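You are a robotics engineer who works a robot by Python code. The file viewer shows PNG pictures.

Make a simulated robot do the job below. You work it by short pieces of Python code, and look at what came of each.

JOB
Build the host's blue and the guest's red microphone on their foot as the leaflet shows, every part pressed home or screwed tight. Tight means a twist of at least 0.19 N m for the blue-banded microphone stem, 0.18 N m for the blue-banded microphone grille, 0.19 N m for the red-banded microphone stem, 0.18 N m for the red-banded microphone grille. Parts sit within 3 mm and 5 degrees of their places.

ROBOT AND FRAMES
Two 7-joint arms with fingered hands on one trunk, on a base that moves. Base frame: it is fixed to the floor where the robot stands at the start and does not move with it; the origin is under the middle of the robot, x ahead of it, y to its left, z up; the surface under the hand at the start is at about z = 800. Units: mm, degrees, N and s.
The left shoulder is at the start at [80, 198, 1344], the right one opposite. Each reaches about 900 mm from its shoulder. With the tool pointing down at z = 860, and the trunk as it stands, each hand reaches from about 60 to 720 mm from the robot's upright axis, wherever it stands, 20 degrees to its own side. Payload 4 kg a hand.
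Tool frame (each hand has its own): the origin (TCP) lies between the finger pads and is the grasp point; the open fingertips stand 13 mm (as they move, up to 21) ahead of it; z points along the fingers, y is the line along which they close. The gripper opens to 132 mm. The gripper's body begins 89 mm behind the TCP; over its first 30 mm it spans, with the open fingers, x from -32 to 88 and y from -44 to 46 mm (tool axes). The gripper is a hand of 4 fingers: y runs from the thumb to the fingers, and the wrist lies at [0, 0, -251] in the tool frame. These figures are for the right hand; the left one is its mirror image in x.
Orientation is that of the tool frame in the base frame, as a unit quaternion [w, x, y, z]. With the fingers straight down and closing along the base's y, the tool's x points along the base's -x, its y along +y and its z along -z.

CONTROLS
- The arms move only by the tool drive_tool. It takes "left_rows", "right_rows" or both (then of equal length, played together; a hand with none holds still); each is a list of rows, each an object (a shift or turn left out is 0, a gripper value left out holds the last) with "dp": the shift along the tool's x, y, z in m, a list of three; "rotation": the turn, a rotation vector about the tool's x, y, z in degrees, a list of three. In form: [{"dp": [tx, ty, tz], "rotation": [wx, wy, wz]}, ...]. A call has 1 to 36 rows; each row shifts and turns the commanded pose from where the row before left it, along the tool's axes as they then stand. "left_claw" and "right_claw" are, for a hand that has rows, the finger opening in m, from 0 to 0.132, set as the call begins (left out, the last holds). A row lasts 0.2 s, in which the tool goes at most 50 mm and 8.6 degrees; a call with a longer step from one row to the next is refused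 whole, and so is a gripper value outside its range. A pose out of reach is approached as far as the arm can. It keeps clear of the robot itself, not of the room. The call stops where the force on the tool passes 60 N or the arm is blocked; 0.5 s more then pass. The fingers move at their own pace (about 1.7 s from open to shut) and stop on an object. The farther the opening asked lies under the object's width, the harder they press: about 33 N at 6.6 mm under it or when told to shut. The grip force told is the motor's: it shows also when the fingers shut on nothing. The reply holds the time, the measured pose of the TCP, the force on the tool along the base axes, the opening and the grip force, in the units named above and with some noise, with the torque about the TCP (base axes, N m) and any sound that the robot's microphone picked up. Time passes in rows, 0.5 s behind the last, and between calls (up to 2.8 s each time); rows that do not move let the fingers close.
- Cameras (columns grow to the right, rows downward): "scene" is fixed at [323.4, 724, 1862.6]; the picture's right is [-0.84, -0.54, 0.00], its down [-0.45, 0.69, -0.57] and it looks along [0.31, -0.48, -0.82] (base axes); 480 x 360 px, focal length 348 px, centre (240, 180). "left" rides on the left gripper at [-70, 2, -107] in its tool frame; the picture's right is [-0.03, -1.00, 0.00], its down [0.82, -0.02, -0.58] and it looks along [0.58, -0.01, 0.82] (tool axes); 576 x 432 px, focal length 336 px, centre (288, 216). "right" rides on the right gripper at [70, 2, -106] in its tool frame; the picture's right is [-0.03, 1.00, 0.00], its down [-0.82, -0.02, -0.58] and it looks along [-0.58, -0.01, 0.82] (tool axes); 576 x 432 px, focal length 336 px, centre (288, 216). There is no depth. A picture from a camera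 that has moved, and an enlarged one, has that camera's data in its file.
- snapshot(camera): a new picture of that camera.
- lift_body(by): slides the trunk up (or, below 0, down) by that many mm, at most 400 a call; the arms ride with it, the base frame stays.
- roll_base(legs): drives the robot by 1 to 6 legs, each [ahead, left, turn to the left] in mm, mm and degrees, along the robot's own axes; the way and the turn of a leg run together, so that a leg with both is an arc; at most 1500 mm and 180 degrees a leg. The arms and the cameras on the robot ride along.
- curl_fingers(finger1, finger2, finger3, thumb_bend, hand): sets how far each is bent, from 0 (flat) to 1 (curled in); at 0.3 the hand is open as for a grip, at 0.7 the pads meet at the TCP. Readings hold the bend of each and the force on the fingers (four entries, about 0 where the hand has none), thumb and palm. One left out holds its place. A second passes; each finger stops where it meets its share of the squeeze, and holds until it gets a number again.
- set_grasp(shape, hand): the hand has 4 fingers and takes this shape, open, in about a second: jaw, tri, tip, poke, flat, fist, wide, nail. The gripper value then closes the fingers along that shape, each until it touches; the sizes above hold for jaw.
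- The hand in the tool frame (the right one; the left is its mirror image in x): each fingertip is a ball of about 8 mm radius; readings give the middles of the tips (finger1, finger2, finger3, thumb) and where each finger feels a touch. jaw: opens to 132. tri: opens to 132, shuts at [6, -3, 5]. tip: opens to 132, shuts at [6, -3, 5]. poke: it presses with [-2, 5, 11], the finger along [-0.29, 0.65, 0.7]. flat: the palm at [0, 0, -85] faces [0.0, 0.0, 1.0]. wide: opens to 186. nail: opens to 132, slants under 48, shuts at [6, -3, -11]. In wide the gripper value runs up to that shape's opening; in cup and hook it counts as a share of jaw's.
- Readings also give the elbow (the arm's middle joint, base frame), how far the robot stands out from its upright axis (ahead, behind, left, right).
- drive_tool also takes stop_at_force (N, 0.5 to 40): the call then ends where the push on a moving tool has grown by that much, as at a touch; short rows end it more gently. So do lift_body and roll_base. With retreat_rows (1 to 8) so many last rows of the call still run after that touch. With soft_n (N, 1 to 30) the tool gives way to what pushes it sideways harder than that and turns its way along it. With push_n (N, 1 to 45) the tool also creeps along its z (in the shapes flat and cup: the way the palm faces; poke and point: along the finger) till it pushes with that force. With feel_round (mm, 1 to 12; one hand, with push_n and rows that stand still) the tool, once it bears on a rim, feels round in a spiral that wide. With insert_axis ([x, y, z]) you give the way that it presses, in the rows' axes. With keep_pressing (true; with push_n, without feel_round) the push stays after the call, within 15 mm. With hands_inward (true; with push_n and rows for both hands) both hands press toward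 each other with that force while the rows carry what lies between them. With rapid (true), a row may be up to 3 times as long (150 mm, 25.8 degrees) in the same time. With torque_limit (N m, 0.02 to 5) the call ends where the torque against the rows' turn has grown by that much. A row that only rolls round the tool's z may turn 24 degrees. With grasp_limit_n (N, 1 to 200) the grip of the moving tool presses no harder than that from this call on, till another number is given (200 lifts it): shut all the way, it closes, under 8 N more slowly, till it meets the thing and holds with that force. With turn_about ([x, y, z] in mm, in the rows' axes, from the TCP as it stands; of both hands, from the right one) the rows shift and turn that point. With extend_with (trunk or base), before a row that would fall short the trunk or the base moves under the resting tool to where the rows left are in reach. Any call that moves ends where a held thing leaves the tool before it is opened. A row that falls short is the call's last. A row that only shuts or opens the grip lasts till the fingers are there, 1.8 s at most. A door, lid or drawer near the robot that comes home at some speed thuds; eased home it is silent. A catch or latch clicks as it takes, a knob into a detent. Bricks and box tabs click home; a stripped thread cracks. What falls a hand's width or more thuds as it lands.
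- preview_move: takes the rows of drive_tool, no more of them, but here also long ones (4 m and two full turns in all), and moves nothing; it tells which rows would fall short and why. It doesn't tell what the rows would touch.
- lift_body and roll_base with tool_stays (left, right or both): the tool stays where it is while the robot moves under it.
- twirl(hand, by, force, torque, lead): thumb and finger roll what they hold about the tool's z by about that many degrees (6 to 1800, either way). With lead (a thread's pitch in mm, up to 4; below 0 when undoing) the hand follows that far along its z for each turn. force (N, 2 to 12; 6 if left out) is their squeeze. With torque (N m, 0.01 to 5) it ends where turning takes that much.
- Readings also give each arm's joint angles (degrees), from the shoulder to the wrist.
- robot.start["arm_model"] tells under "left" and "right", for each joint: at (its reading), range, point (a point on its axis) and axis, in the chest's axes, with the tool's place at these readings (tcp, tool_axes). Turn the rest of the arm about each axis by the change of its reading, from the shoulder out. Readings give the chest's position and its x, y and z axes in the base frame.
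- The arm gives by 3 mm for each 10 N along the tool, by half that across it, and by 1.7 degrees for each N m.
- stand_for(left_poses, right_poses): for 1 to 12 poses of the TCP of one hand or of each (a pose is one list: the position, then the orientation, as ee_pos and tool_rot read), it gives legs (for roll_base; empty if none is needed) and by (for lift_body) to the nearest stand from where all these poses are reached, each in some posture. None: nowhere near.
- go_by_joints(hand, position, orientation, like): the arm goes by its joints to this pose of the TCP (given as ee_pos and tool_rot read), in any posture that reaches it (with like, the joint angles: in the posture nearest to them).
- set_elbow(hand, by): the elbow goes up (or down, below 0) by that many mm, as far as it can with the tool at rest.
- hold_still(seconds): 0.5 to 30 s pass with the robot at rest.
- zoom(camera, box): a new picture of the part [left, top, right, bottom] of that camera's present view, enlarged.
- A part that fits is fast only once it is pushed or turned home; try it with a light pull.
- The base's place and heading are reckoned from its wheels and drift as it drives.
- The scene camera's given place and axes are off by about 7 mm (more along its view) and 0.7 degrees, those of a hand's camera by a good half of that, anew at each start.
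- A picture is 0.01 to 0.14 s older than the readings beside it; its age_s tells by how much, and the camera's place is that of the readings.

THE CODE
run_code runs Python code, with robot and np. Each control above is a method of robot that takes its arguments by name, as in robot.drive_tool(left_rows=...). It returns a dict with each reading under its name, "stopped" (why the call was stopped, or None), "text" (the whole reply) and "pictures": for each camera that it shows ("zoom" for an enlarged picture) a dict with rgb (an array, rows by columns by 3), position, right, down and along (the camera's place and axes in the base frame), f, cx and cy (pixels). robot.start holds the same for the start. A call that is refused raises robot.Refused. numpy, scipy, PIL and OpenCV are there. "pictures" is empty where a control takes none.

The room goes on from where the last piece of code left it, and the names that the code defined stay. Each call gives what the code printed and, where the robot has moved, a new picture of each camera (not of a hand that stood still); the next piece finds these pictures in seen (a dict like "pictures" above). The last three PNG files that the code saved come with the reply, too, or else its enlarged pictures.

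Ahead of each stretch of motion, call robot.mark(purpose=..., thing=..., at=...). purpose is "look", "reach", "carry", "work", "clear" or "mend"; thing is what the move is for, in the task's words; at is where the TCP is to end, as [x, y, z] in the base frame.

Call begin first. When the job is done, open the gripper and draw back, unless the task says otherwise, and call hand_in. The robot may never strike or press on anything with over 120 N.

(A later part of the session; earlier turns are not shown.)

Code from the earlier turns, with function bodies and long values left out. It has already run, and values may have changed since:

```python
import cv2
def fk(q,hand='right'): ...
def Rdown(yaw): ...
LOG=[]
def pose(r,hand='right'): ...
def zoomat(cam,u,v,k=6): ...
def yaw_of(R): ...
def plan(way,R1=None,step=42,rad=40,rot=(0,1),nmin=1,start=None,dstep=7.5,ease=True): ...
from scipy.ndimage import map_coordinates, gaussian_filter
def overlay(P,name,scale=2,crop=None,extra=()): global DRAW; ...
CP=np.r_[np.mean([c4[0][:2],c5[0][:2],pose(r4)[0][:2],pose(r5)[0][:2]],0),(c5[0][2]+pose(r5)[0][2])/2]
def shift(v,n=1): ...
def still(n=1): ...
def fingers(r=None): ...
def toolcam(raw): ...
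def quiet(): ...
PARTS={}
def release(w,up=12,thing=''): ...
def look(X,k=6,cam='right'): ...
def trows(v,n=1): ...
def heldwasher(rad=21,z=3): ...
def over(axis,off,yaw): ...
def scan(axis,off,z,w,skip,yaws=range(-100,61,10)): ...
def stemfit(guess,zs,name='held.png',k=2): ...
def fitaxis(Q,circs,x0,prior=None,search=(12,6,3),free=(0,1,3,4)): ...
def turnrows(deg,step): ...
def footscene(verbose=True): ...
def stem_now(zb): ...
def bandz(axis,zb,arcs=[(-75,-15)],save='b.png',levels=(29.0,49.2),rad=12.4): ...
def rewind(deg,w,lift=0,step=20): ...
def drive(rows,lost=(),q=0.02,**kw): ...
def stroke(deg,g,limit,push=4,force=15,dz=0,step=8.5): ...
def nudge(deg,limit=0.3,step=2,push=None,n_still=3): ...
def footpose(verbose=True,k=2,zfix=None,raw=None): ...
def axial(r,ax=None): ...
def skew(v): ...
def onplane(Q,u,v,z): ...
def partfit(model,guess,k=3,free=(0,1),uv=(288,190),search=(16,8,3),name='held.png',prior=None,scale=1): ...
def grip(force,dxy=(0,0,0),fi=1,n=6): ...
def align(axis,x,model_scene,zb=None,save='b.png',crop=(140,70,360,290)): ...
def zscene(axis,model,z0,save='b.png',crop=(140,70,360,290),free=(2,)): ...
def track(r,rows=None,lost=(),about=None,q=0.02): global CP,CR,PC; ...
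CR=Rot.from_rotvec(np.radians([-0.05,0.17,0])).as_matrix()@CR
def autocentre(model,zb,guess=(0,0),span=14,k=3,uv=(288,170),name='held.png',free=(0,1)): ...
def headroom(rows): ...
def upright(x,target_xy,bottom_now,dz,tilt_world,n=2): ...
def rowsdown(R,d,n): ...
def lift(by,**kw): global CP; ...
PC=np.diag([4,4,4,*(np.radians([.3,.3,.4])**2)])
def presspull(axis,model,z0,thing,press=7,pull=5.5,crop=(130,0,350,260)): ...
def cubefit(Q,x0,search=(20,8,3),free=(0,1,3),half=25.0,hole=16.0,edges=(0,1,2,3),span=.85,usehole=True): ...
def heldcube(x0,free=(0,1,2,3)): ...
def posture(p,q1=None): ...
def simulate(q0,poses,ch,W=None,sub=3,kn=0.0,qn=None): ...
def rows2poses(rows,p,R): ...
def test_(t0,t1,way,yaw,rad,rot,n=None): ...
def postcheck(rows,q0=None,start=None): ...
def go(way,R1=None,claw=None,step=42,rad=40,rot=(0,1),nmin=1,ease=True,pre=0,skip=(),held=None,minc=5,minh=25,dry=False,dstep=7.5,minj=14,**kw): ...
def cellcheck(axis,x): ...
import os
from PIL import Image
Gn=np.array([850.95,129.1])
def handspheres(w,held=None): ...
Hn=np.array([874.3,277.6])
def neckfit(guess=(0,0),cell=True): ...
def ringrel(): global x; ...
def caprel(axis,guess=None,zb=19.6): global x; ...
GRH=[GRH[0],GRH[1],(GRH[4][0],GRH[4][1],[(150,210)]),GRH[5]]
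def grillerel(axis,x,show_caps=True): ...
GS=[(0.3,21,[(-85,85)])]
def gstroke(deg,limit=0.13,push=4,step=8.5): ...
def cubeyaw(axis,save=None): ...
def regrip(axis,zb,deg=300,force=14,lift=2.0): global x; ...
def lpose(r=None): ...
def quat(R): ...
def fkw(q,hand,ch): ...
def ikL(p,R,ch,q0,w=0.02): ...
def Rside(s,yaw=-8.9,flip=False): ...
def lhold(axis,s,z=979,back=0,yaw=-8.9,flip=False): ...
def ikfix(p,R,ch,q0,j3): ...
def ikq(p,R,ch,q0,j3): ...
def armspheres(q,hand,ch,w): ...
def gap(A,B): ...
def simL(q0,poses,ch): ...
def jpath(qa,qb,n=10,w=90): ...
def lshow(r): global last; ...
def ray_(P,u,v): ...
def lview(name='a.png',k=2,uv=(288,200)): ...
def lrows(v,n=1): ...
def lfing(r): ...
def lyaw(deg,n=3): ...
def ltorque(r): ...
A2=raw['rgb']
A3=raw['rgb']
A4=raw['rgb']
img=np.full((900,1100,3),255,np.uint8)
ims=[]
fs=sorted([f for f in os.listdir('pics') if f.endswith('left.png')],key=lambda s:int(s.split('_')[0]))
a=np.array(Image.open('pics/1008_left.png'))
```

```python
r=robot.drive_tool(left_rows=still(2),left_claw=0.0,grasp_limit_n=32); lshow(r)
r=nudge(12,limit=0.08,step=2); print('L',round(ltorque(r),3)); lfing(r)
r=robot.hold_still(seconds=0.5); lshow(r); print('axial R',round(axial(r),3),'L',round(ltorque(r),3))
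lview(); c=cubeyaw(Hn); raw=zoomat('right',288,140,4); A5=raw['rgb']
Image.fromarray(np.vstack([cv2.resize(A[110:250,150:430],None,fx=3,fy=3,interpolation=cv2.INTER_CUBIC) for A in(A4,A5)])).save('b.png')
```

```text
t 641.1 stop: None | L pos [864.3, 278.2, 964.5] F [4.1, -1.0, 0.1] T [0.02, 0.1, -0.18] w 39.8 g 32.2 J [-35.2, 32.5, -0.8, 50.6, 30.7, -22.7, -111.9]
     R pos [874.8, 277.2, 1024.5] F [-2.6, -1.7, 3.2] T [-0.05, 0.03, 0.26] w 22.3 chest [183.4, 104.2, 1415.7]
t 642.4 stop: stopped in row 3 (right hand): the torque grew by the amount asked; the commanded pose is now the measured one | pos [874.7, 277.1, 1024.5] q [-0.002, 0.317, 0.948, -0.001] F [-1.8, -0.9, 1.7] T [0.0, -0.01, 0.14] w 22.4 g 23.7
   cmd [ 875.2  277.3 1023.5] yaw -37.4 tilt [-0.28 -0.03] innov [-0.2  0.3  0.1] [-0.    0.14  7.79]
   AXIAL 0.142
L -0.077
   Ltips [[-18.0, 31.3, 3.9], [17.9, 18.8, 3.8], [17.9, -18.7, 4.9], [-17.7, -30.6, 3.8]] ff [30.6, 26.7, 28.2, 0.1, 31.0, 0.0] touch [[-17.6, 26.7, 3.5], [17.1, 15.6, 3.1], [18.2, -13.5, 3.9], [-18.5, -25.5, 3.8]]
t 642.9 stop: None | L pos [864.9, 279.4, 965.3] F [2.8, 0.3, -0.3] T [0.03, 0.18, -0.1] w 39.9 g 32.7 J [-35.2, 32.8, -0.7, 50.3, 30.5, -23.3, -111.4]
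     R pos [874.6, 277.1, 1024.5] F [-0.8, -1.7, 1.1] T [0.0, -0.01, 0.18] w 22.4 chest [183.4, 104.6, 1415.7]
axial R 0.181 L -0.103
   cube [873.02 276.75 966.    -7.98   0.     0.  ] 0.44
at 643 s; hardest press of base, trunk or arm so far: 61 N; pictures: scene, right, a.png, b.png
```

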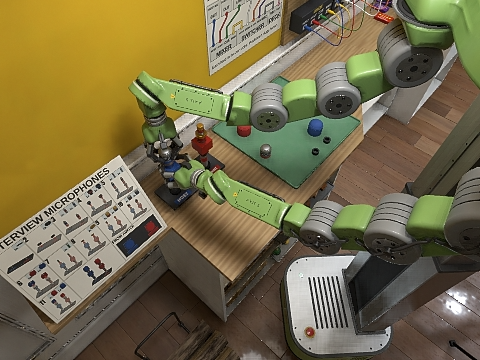

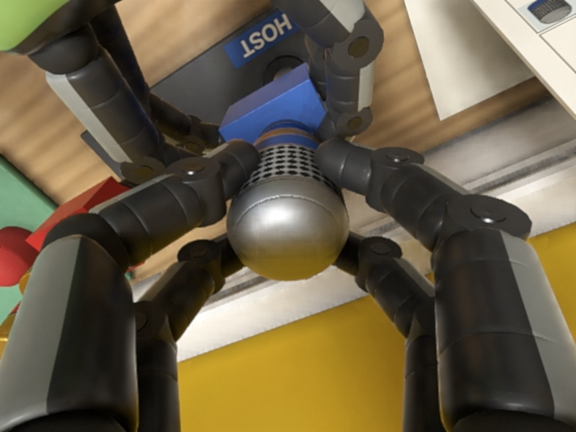

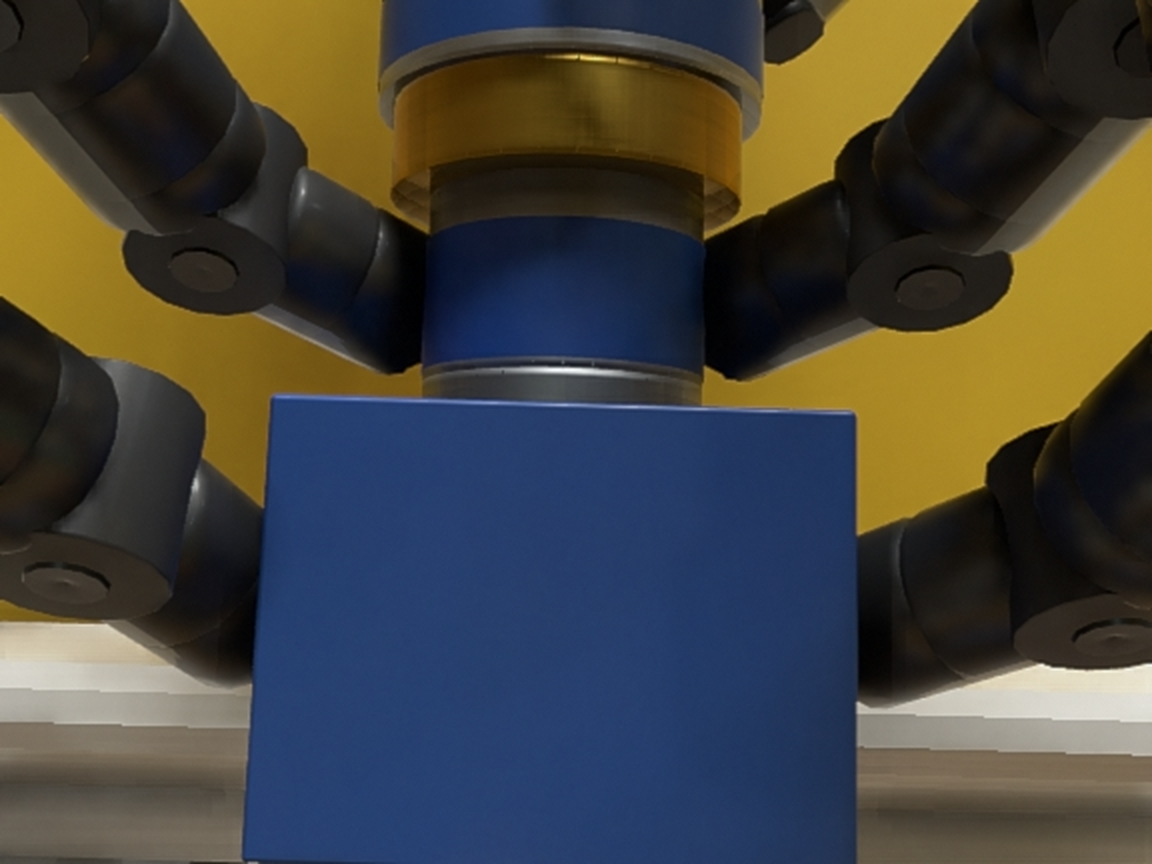

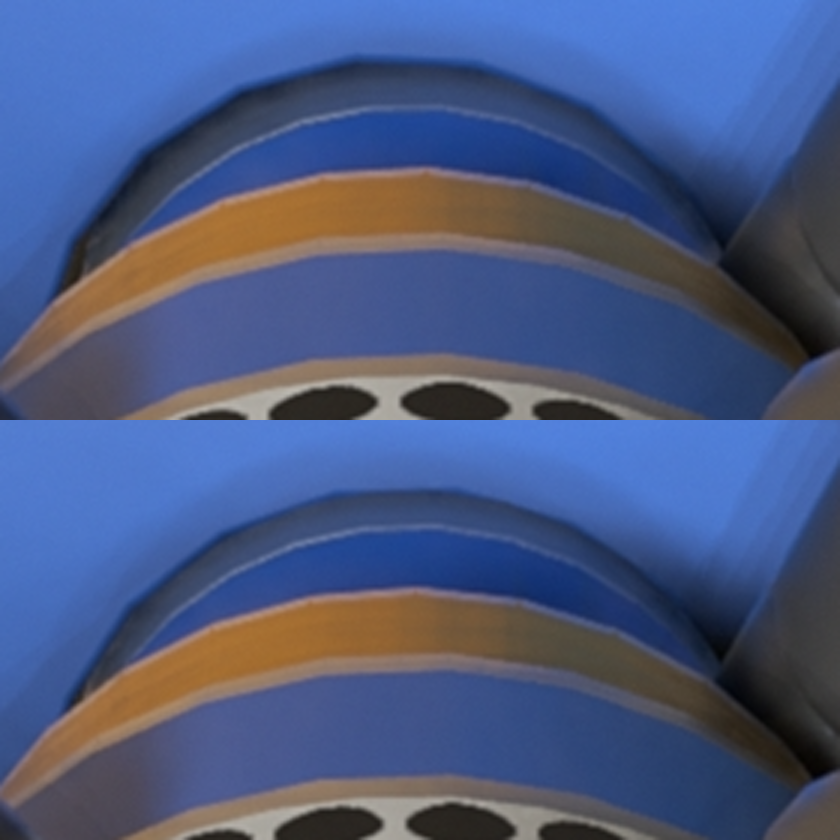

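```python
robot.mark(purpose='clear',thing='blue-banded grille',at=(CP+[0,0,50]).round(1).tolist())
r=robot.drive_tool(left_rows=still(3),right_rows=still(3),left_claw=0.076,right_claw=0.046); lshow(r); track(r,None,'z')
lview(); c=cubeyaw(Hn)
PARTS['H']=[*Hn,21,1051]
gR=np.array(PARTS['grilleR'][:2])
P=look([*gR,835],6,'scene'); s,e=fitaxis(P,[(0.3,21,[(-70,70)]),(11,21,[(-70,70)])],[*gR,806.7,0,0,1],search=(4,2),free=(0,1)); print(s,e); overlay(P,'b.png',2)
ch0=np.array(last['chest position'])
for yw in(30,70):
    R=Rdown(yw)
    way=[CP+[0,0,65],[830,100,1088],[740,-30,945],[*gR,905],[*gR,884]]
    rows,m,Q_=go(way,R,claw=52,rad=35,dry=True,rot=(0.12,0.9)); print(len(rows),m.round(0))
    rows2=plan([[*gR,836]],R,start=(np.r_[gR,884],R),step=12)+plan([[*gR,865],[770,-20,930],[835,50,1085],[*Gn,1085],[*Gn,1070]],Rdown(200),start=(np.r_[gR,836],R),rad=35,rot=(0.12,.95))
    m2,Q2=postcheck(rows2,q0=Q_[-1],start=(np.r_[gR,884],R)); print(m2.round(0))
```

```text
t 645.5 stop: None | L pos [864.7, 279.7, 965.3] F [-0.5, 0.3, -0.4] T [-0.05, -0.02, 0.01] w 76.6 g 0.0 J [-35.3, 32.8, -0.8, 50.2, 30.5, -22.7, -111.7]
     R pos [874.3, 278.3, 1025.7] F [0.3, -0.4, 0.6] T [0.01, -0.03, 0.0] w 46.0 chest [183.2, 103.5, 1416.5]
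   cmd [ 874.4  278.2 1025.7] yaw -37.2 tilt [-0.26 -0.04] innov [-0.9  1.   2.2] [-0.   -0.03  0.2 ]
   cube [873.62 278.25 966.    -8.07   0.     0.  ] 0.61
[690.24786874 -50.22261322 806.7          0.           0.        ] 0.135831418223003
   clearance [('H', 6.3, 0), ('grilleR', 15.9, 14), ('G', 16.5, 7), ('Hr', 20.0, 0)]
   headroom 109 far 603
   J3x min 25.0 at 13 | j3 max 62.0 j6 max 164.0 j7 7.0 107.0 end [ 42. -25.  46.  78. 137. 123.  10.]
15 [99. 99. 99. 99. 99. 99. 99. 99. 99. 99. 44. 36. 27. 25. 26.]
   J3x min 27.0 at 0 | j3 max 80.0 j6 max 141.0 j7 -145.0 16.0 end [  20.   12.   73.   20.  131.  133. -143.]
[27. 28. 30. 31. 33. 33. 33. 31. 31. 32. 34. 36. 39. 42. 45. 47. 99. 99.
 99. 99. 99. 99. 99. 99. 99. 99. 99. 99. 99. 99. 99. 99. 99. 99. 99. 99.]
   clearance [('H', 6.3, 0), ('grilleR', 15.9, 20), ('Hr', 19.2, 0), ('G', 21.3, 10)]
   headroom 109 far 604
   J3x min 14.0 at 19 | j3 max 66.0 j6 max 161.0 j7 -29.0 108.0 end [ 42. -31.  58.  69. 140. 118. -27.]
21 [99. 99. 99. 99. 99. 99. 99. 99. 99. 99. 99. 99. 99. 99. 38. 32. 26. 20.
 15. 14. 15.]
   J3x min 16.0 at 0 | j3 max 82.0 j6 max 138.0 j7 -145.0 -22.0 end [  20.   12.   75.   18.  132.  132. -142.]
[16. 18. 19. 21. 23. 23. 22. 21. 21. 24. 27. 31. 36. 40. 43. 45. 99. 99.
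 99. 99. 99. 99. 99. 99. 99. 99. 99. 99. 99.]
at 645 s; hardest press of base, trunk or arm so far: 61 N; pictures: scene, right, left, a.png, b.png
```

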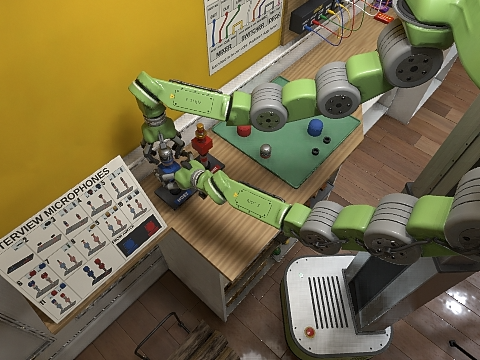

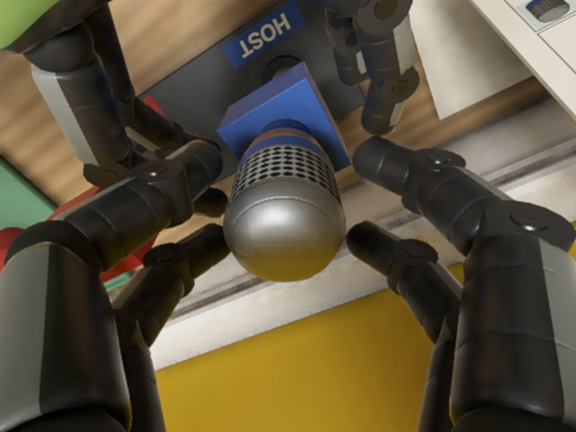

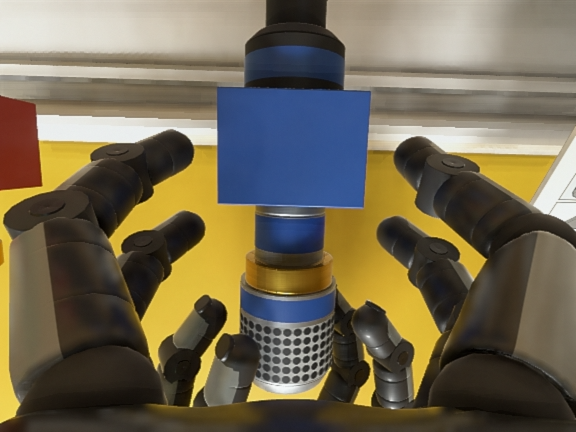

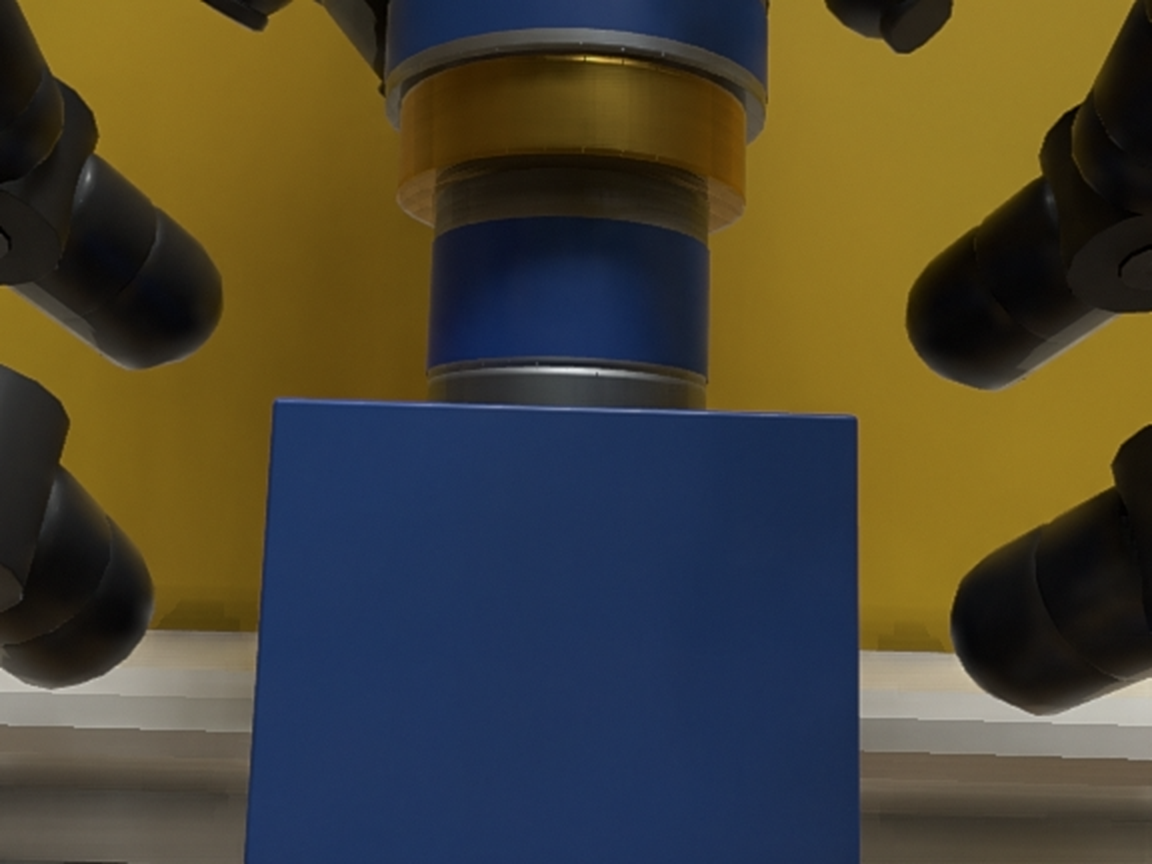

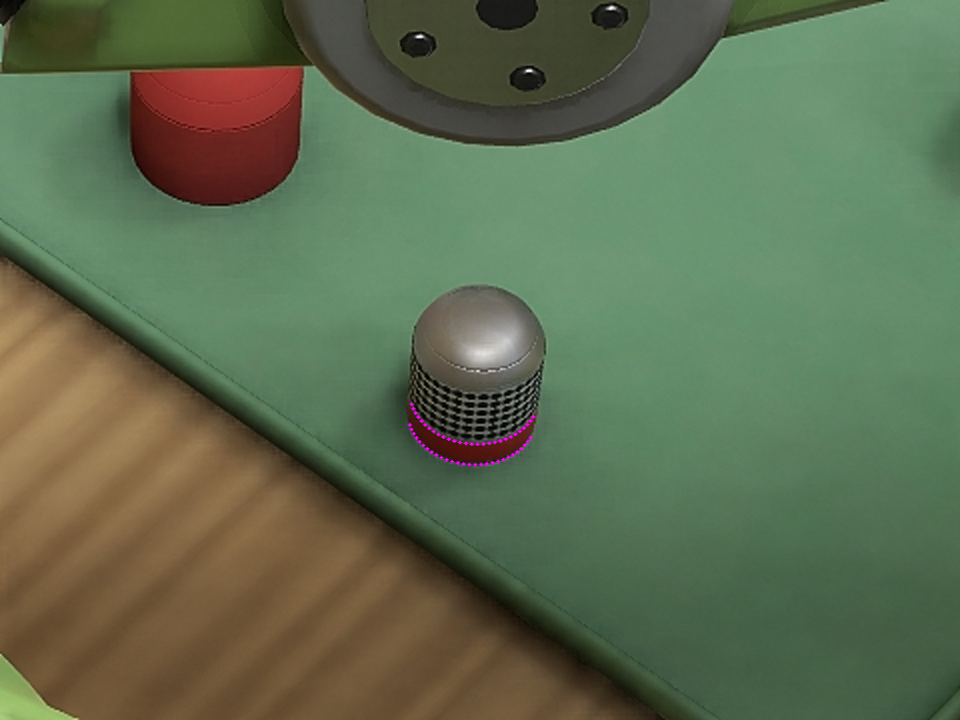

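```python
yw=40; R=Rdown(yw); gR=np.array([690.25,-50.25])
way=[CP+[0,0,65],[832,105,1095],[745,-30,955],[*gR,905],[*gR,884]]
rows,m,Q_=go(way,R,claw=52,rad=30,dry=True,rot=(0.12,0.9),step=36)
pl,Rl=lpose(); pB,RLb=lhold(Hn,25,back=80,flip=True,yaw=-8.9)
lr=still(1)+plan([pB],RLb,start=(pl,Rl),step=20,nmin=6); lr+=still(len(rows)-len(lr))
QL=simL(last['left_joint angles'],rows2poses(lr,pl,Rl),ch0)
gaps=[round(gap(armspheres(a,'left',ch0,76),armspheres(b,'right',ch0,52))) for a,b in zip(QL,Q_)]; print(gaps,m.min())
assert min(gaps)>8 and m.min()>14
robot.mark(purpose='reach',thing='red-banded grille',at=[*gR.round(1),836])
r=robot.drive_tool(left_rows=lr,right_rows=rows,right_claw=0.052); lshow(r); PC+=np.diag([1,1,1,1e-4,1e-4,1e-4]); track(r,rows)
GRO=[(1.0,21,[(-60,60)]),(10.3,21,[(-60,60)])]
raw=zoomat('right',288,160,3); Q=toolcam(raw)
a,e=fitaxis(Q,GRO[:1],[0,0,CP[2]-806.7,0,0,-1],search=(12,6,3),free=(0,1)); print(a,e); overlay(Q,'held.png',2)
```

```text
clearance [('H', 6.3, 0), ('grilleR', 15.8, 16), ('Hr', 19.7, 0), ('G', 20.2, 8)]
   headroom 106 far 603
   J3x min 21.0 at 15 | j3 max 64.0 j6 max 163.0 j7 -2.0 108.0 end [ 42. -27.  50.  75. 138. 122.   1.]
[24, 42, 62, 66, 74, 79, 95, 105, 112, 126, 138, 158, 182, 202, 208, 205, 206] 20.87048610289282
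t 649.8 stop: None | L pos [789.0, 289.2, 999.1] F [0.1, 0.5, 0.4] T [0.03, -0.01, 0.02] w 76.6 g 0.1 J [-33.7, 13.8, 4.5, 77.8, 27.7, -38.0, -99.9]
     R pos [689.4, -50.9, 883.8] F [-0.9, 0.2, 0.3] T [0.03, -0.03, -0.02] w 51.6 chest [181.0, 103.2, 1421.7]
   cmd [689.5 -50.6 883.8] yaw 39.9 tilt [-0.05  0.07] innov [-0.8 -0.6 -0.2] [ 0.11  0.04 -0.12]
[-1.56479264  0.38117918 77.09323713  0.          0.        ] 0.2372506138388456
at 650 s; hardest press of base, trunk or arm so far: 61 N; pictures: scene, right, left, held.png
```

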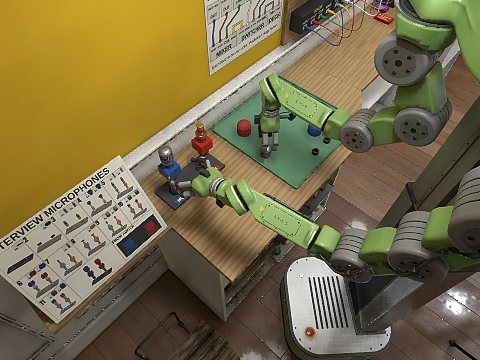

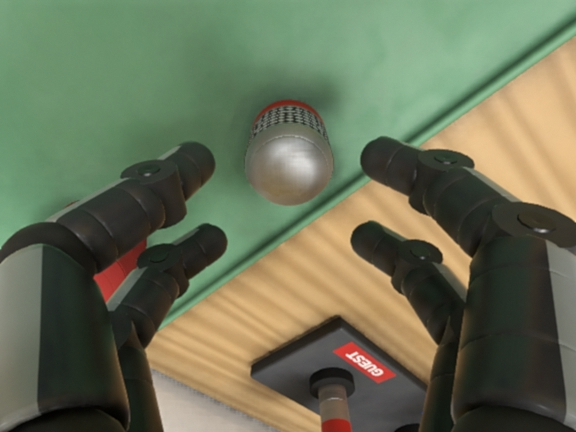

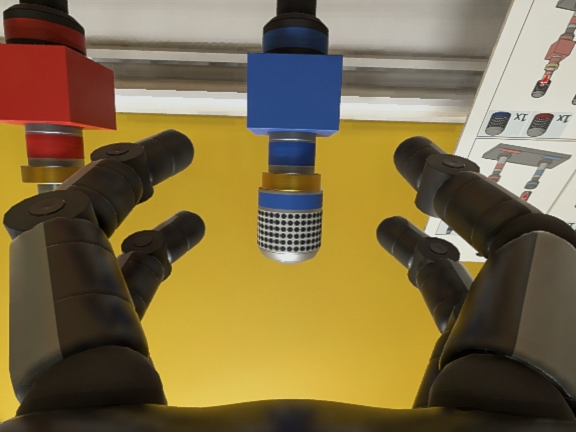

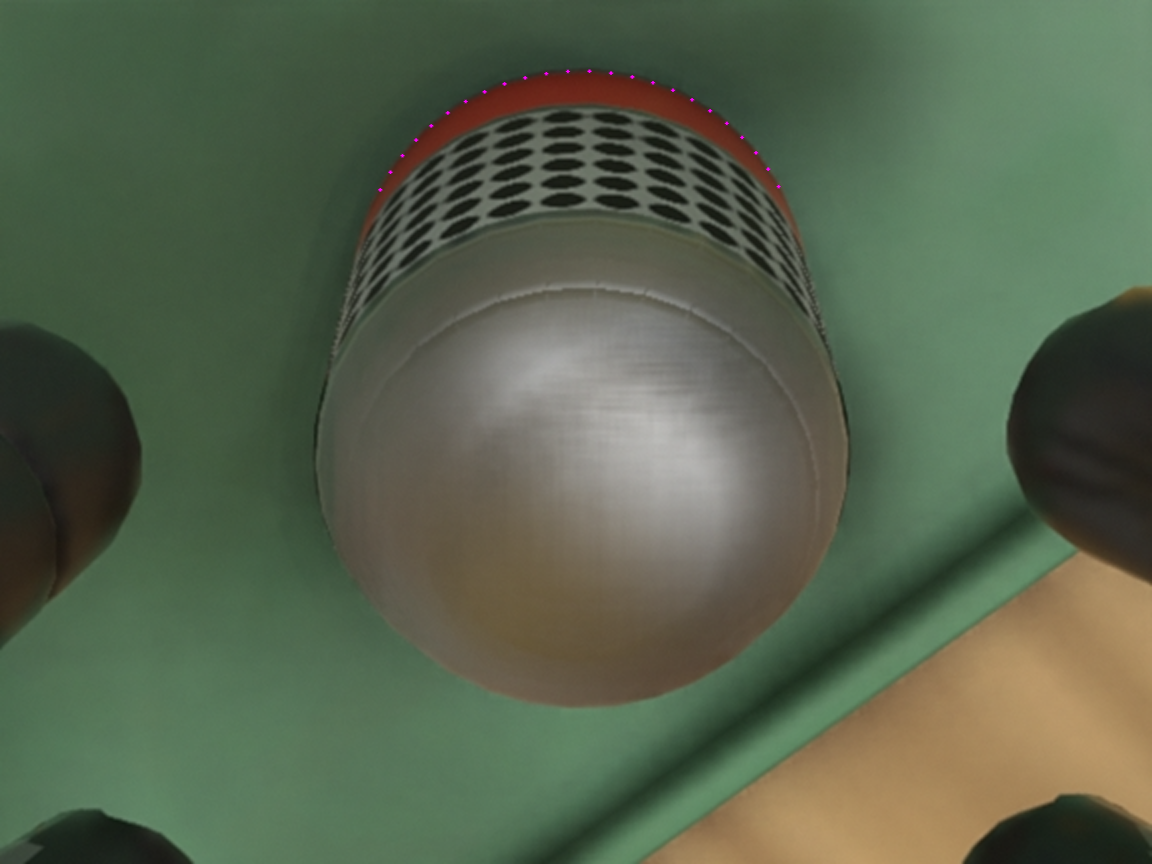

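```python
raw=zoomat('left',290,185,6); Image.fromarray(np.clip(255*(raw['rgb'][::-1,::-1]/255.)**0.7,0,255).astype(np.uint8)).resize((1152,864),Image.LANCZOS).save('a.png')
d=CR@np.array([(a[0]+0.5)*0.7,(a[1]+0.4)*0.7,0])
r=go([np.r_[CP[:2]+d[:2],868],np.r_[CP[:2]+d[:2],836]],Rdown(yw),step=18,rad=5,skip=('grilleR',),nmin=4)
x=partfit(GRH,[-0.5,-0.4,CP[2]-806.7],k=2,uv=(288,200),free=(0,1,2),search=(5,3,2),scale=1)
```

```text
clearance [('foamR', 50.8, 3), ('cellB', 144.8, 3), ('foamB', 146.0, 3), ('Gc', 170.7, 3)]
   headroom 214 far 472
   J3x min 12.0 at 0 | j3 max 63.0 j6 max 112.0 j7 7.0 11.0 end [ 42. -28.  56.  58. 147. 104.  11.]
Traceback (most recent call last):
  File "code208", line 3, in <module>
    r=go([np.r_[CP[:2]+d[:2],868],np.r_[CP[:2]+d[:2],836]],Rdown(yw),step=18,rad=5,skip=('grilleR',),nmin=4)
  File "code114", line 13, in go
    if c<minc or h<minh or m.min()<minj: raise RuntimeError('too close')
                                         ^^^^^^^^^^^^^^^^^^^^^^^^^^^^^^^
RuntimeError: too close
at 650 s; hardest press of base, trunk or arm so far: 61 N; pictures: scene, a.png
```

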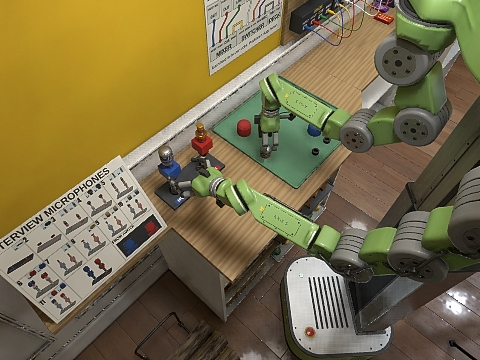

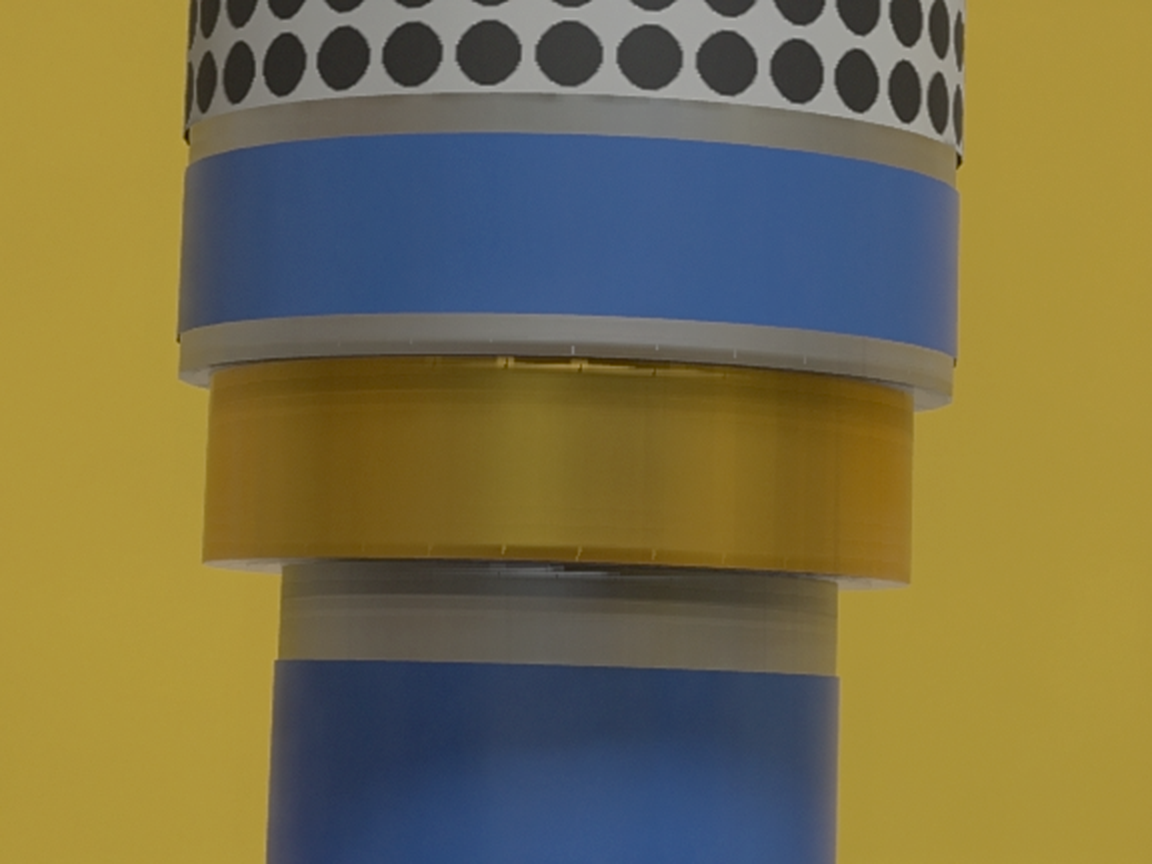

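```python
r=go([np.r_[CP[:2]+d[:2],868],np.r_[CP[:2]+d[:2],836]],Rdown(yw),step=18,rad=5,skip=('grilleR',),nmin=4,minj=11)
x=partfit(GRH,[-0.5,-0.4,CP[2]-806.7],k=2,uv=(288,200),free=(0,1,2),search=(5,3,2),scale=1)
print(r['right_joint angles'], fk(r['right_joint angles'])[2][2])
```

```text
clearance [('foamR', 50.8, 3), ('cellB', 144.8, 3), ('foamB', 146.0, 3), ('Gc', 170.7, 3)]
   headroom 214 far 472
   J3x min 12.0 at 0 | j3 max 63.0 j6 max 112.0 j7 7.0 11.0 end [ 42. -28.  56.  58. 147. 104.  11.]
t 651.0 stop: None | pos [691.3, -50.1, 836.0] q [0.0, -0.341, 0.94, 0.0] F [-0.2, 0.6, 0.4] T [-0.02, 0.0, -0.01] w 51.6 g 0.2
   cmd [690.4 -49.9 836. ] yaw 40.0 tilt [ 0.02 -0.01] innov [ 1.5 -0.4 -0. ] [-0.   -0.   -0.12]
   part in tool [-2.000e-02 -6.000e-02  2.769e+01  0.000e+00  0.000e+00] 0.06
[42.4, -29.1, 57.4, 59.4, 146.4, 106.1, 9.6] [  17.99851071 -141.88207204 -146.48079057]
at 651 s; hardest press of base, trunk or arm so far: 61 N; pictures: scene, right, held.png
```

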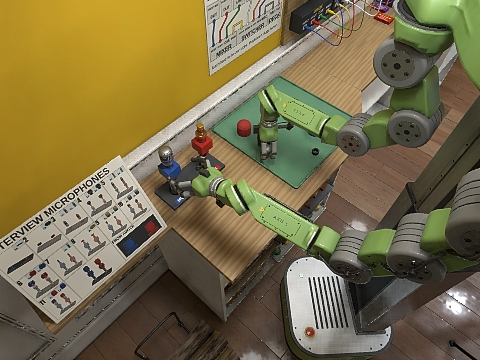

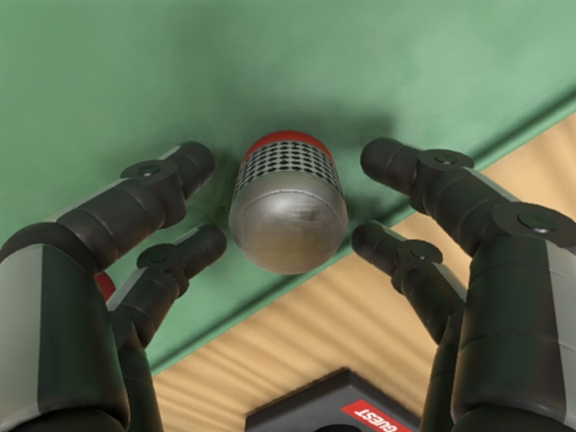

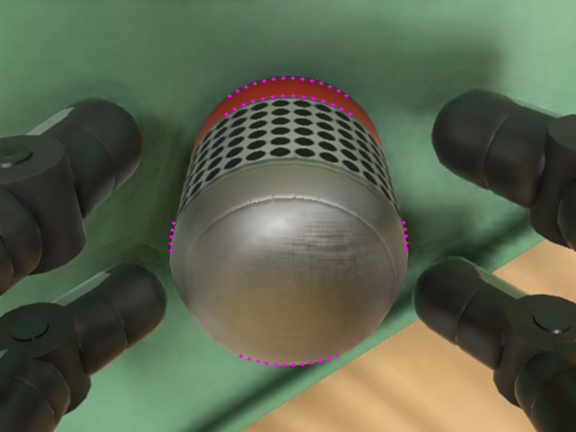

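```python
r=grip(14,[0,0,-0.7],n=5)
x=partfit(GRH,[-0.5,-0.4,28],k=2,uv=(288,200),free=(0,1,2,3,4),prior=np.array([9,9,1,3,3.]),search=(5,3,2),scale=1)
ch0=np.array(last['chest position']); AL=armspheres(last['left_joint angles'],'left',ch0,76)
for yw2,rot in((150,(0.2,.95)),(170,(0.2,.97))):
    R=Rdown(yw2); t=over(Gn,x,yw2)
    way=[CP+[6,2,28],[775,-25,915],[835,25,1085],[*t,1086],[*t,1070]]
    rows,m,Q_=go(way,R,skip=('grilleR',),rad=35,held=(21,-25,28),rot=rot,dry=True,dstep=8.3); print(len(rows),m.round(0),min(gap(AL,armspheres(q,'right',ch0,22)) for q in Q_))
```

```text
t 653.2 stop: None | pos [690.2, -50.9, 836.9] q [0.0, -0.341, 0.94, 0.0] F [0.7, -0.9, 0.1] T [0.0, 0.0, -0.03] w 20.6 g 10.2
   cmd [690.4 -49.9 836.7] yaw 40.0 tilt [ 0.02 -0.01] innov [-0.2 -1.   0.2] [ 0.01  0.02 -0.15]
   tips [[18.4, 17.8, 4.8], [-17.9, 20.2, 3.7], [-17.9, -18.0, 4.7], [19.3, -15.5, 5.6]] ff [8.2, 8.6, 7.4, 0.1, 8.8, 0.1] touch [[14.0, 15.4, 5.1], [-15.7, 17.2, 3.9], [-14.4, -13.9, 5.5], [14.8, -10.7, 5.3]]
   part in tool [-1.15  2.02 28.13 -0.7  -2.72] 0.23
   clearance [('G', 9.0, 19), ('Gr', 41.0, 19), ('foamR', 46.7, 4), ('Gc', 76.0, 19)]
   headroom 121 far 523
   J3x min 17.0 at 1 | j3 max 85.0 j6 max 137.0 j7 -93.0 9.0 end [ 20.  14.  75.  14. 133. 130. -91.]
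20 [17. 17. 20. 27. 34. 41. 45. 99. 99. 99. 99. 99. 99. 99. 99. 99. 99. 99.
 99. 99.] 97.06251024334483
   clearance [('G', 9.0, 22), ('Gr', 41.0, 22), ('foamR', 46.5, 4), ('wall', 71.1, 21)]
   headroom 121 far 522
   J3x min 17.0 at 1 | j3 max 86.0 j6 max 136.0 j7 -110.0 9.0 end [  20.   14.   77.   11.  134.  128. -110.]
23 [17. 17. 19. 24. 30. 36. 41. 45. 47. 99. 99. 99. 99. 99. 99. 99. 99. 99.
 99. 99. 99. 99. 99.] 90.6834836396441
at 653 s; hardest press of base, trunk or arm so far: 61 N; pictures: scene, right, held.png
```

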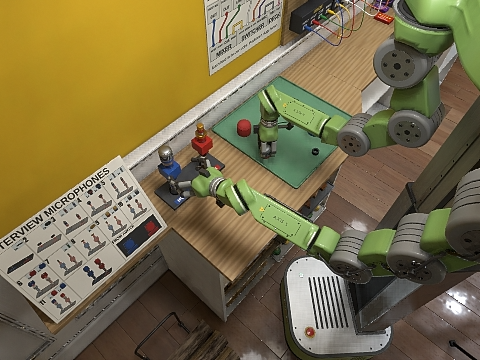

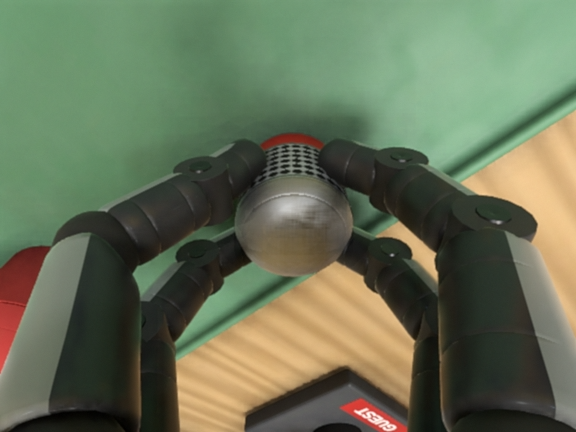

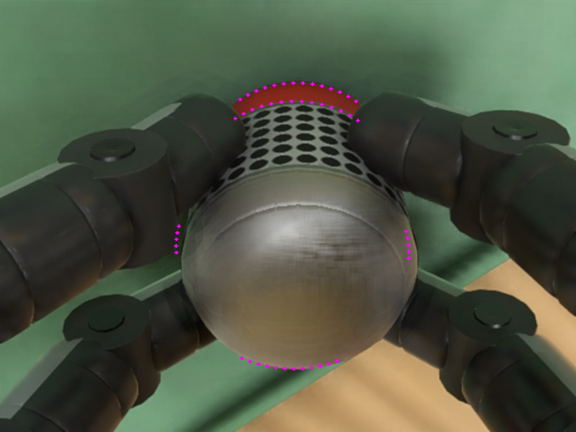

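```python
yw=150; R=Rdown(yw); t=over(Gn,(-0.8,1.5),yw)
robot.mark(purpose='carry',thing='red-banded grille',at=[*t.round(1),1033])
way=[CP+[6,2,28],[775,-25,915],[835,25,1085],[*t,1086],[*t,1070]]
r=go(way,R,skip=('grilleR',),rad=35,held=(21,-25,28),rot=(0.2,.95),dstep=8.3,pre=1,minc=3)
del PARTS['grilleR']; fingers(); print(r['right_joint angles'])
x=partfit(GRH,[-0.8,1.6,28],k=2,uv=(288,200),free=(0,1,2),search=(8,4,2),scale=1)
x=partfit(GRH,x,k=2,uv=(288,200),free=(0,1,2,3,4),prior=np.array([9,9,1,3,3.]),search=(4,3,2),scale=1)
n=grillerel(Gn,x)
```

```text
clearance [('G', 9.4, 20), ('Gr', 41.0, 20), ('foamR', 46.7, 5), ('Gc', 76.0, 20)]
   headroom 121 far 522
   J3x min 17.0 at 2 | j3 max 85.0 j6 max 137.0 j7 -94.0 10.0 end [ 20.  14.  75.  14. 133. 130. -91.]
t 657.9 stop: None | pos [853.5, 128.4, 1068.6] q [0.001, 0.966, -0.259, -0.001] F [-0.3, -0.1, -1.1] T [-0.02, -0.02, -0.01] w 20.1 g 9.6
   cmd [ 853.   129.4 1069.5] yaw 149.9 tilt [-0.07  0.  ] innov [ 1.1 -1.6 -1.4] [-0.08  0.14 -0.02]
   tips [[18.4, 17.8, 4.8], [-18.1, 20.1, 3.9], [-17.9, -18.0, 4.7], [18.0, -14.9, 4.5]] ff [9.7, 9.8, 9.5, 0.0, 10.4, 0.0] touch [[14.2, 15.5, 5.2], [-14.9, 16.8, 3.7], [-14.4, -14.5, 5.2], [14.4, -10.3, 5.0]]
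[19.4, 13.2, 74.2, 17.5, 131.2, 132.5, -92.6]
   part in tool [-0.8   1.5  27.51  0.    0.  ] 0.43
   part in tool [-0.66  1.63 27.93 -1.29 -0.15] 0.23
   ring in tool [-1.23  2.42 78.2   0.    0.  ] 0.5
   scene ring [850.78 129.69 991.3    0.     0.  ] 0.04
   scene caps [ 850.89  129.24 1011.2     0.      0.  ] 0.21
   dz -1.5 [ 851.84  129.52 1040.07    0.      0.  ] 0.18
   dz 0 [ 850.96  130.46 1041.57    0.      0.  ] 0.21
   dz 1.5 [ 850.39  131.19 1043.07    0.      0.  ] 0.49
   hand: grille-ring world [ 0.89  0.4  -0.  ]
at 658 s; hardest press of base, trunk or arm so far: 61 N; pictures: scene, right, held.png, a.png, b.png
```

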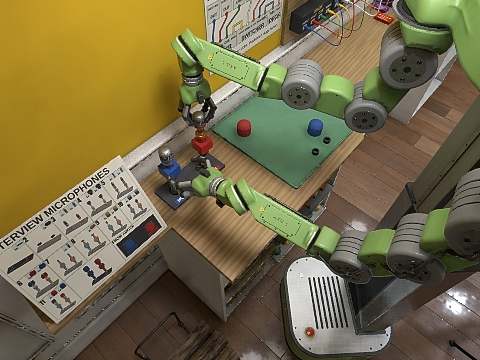

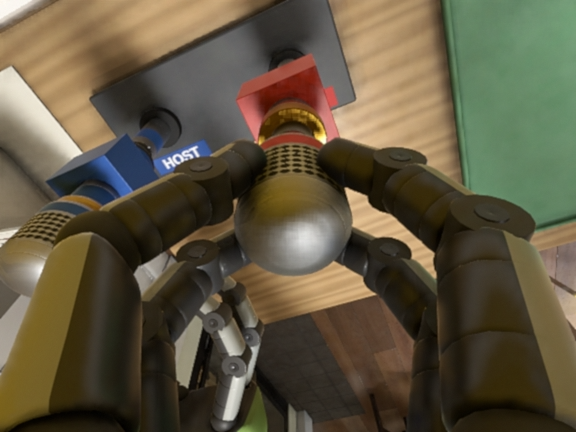

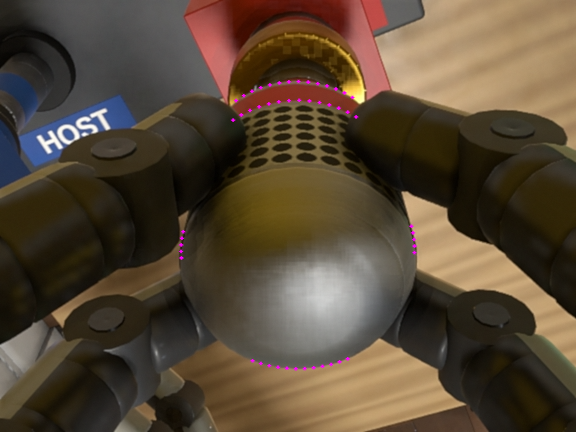

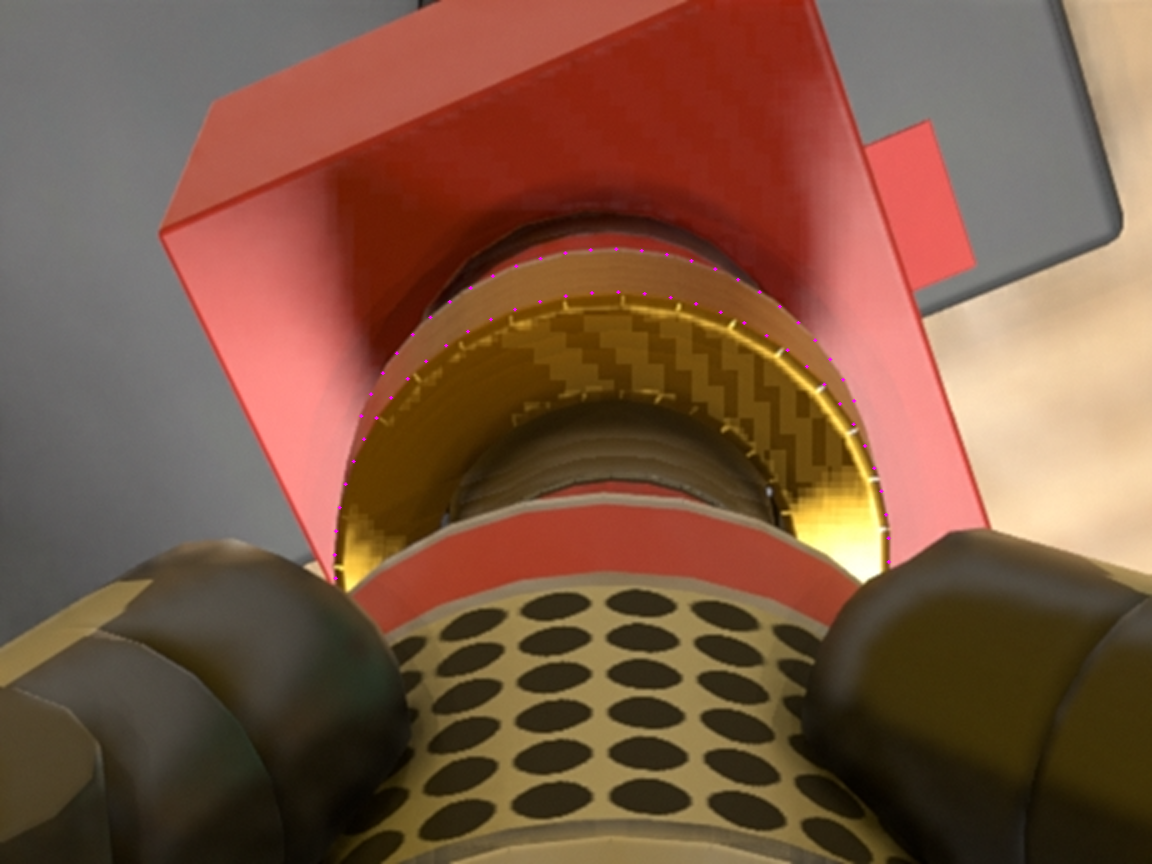

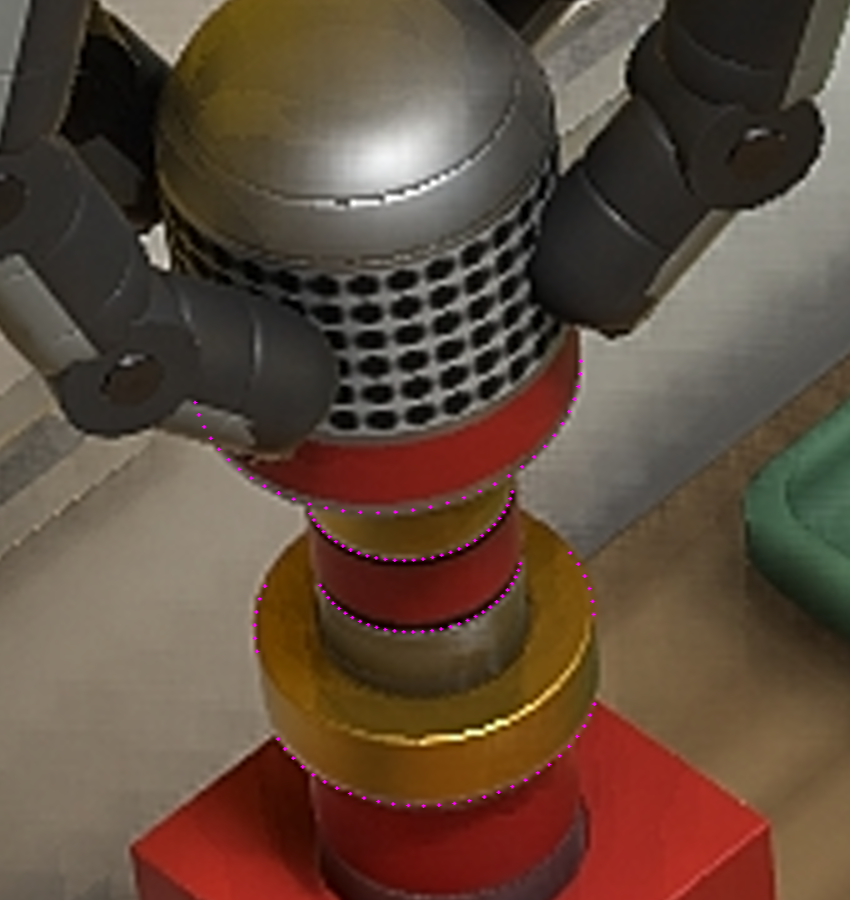

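```python
r=drive(shift([-0.5,-0.55,-3.5],1)+shift([0,0,-8],4)+shift([0,0,-18],4)+shift([0,0,-11],7),lost='z',stop_at_force=3.0)
fingers()
x=partfit(GRH,x,k=2,uv=(288,200),free=(0,1,2,3,4),prior=np.array([9,9,1,3,3.]),search=(4,3,2),scale=1)
print(zscene(Gn,GS,CP[2]-x[2]+1,crop=(160,90,330,270))); cubeyaw(Gn)
```

```text
t 661.6 stop: stopped in row 16 (right hand): the force on the tool changed by as much as was asked; the commanded pose now lies on the row's line, as far along as the tool got | pos [853.0, 130.5, 1032.5] q [0.001, 0.966, -0.259, 0.0] F [-1.4, 0.9, 0.2] T [0.01, 0.01, 0.04] w 20.5 g 11.4
   cmd [ 852.6  129.3 1032.5] yaw 150.0 tilt [-0.07 -0.03] innov [0.5 1.6 3.5] [-0.11 -0.04  0.05]
   tips [[17.6, 18.3, 3.8], [-18.1, 20.1, 3.9], [-18.2, -17.3, 4.6], [18.7, -14.8, 5.8]] ff [11.6, 12.2, 11.4, 0.1, 12.7, 0.1] touch [[15.1, 13.2, 3.5], [-14.7, 15.7, 4.4], [-15.8, -14.7, 3.8], [15.9, -10.4, 5.2]]
   part in tool [-0.54  1.55 27.72 -1.79  0.1 ] 0.24
(array([ 850.95,  129.1 , 1005.6 ,    0.  ,    0.  ]), 0.24)
   cube [849.5  131.01 966.    -8.85   0.     0.  ] 0.3
at 662 s; hardest press of base, trunk or arm so far: 61 N; pictures: scene, right, held.png, b.png
```

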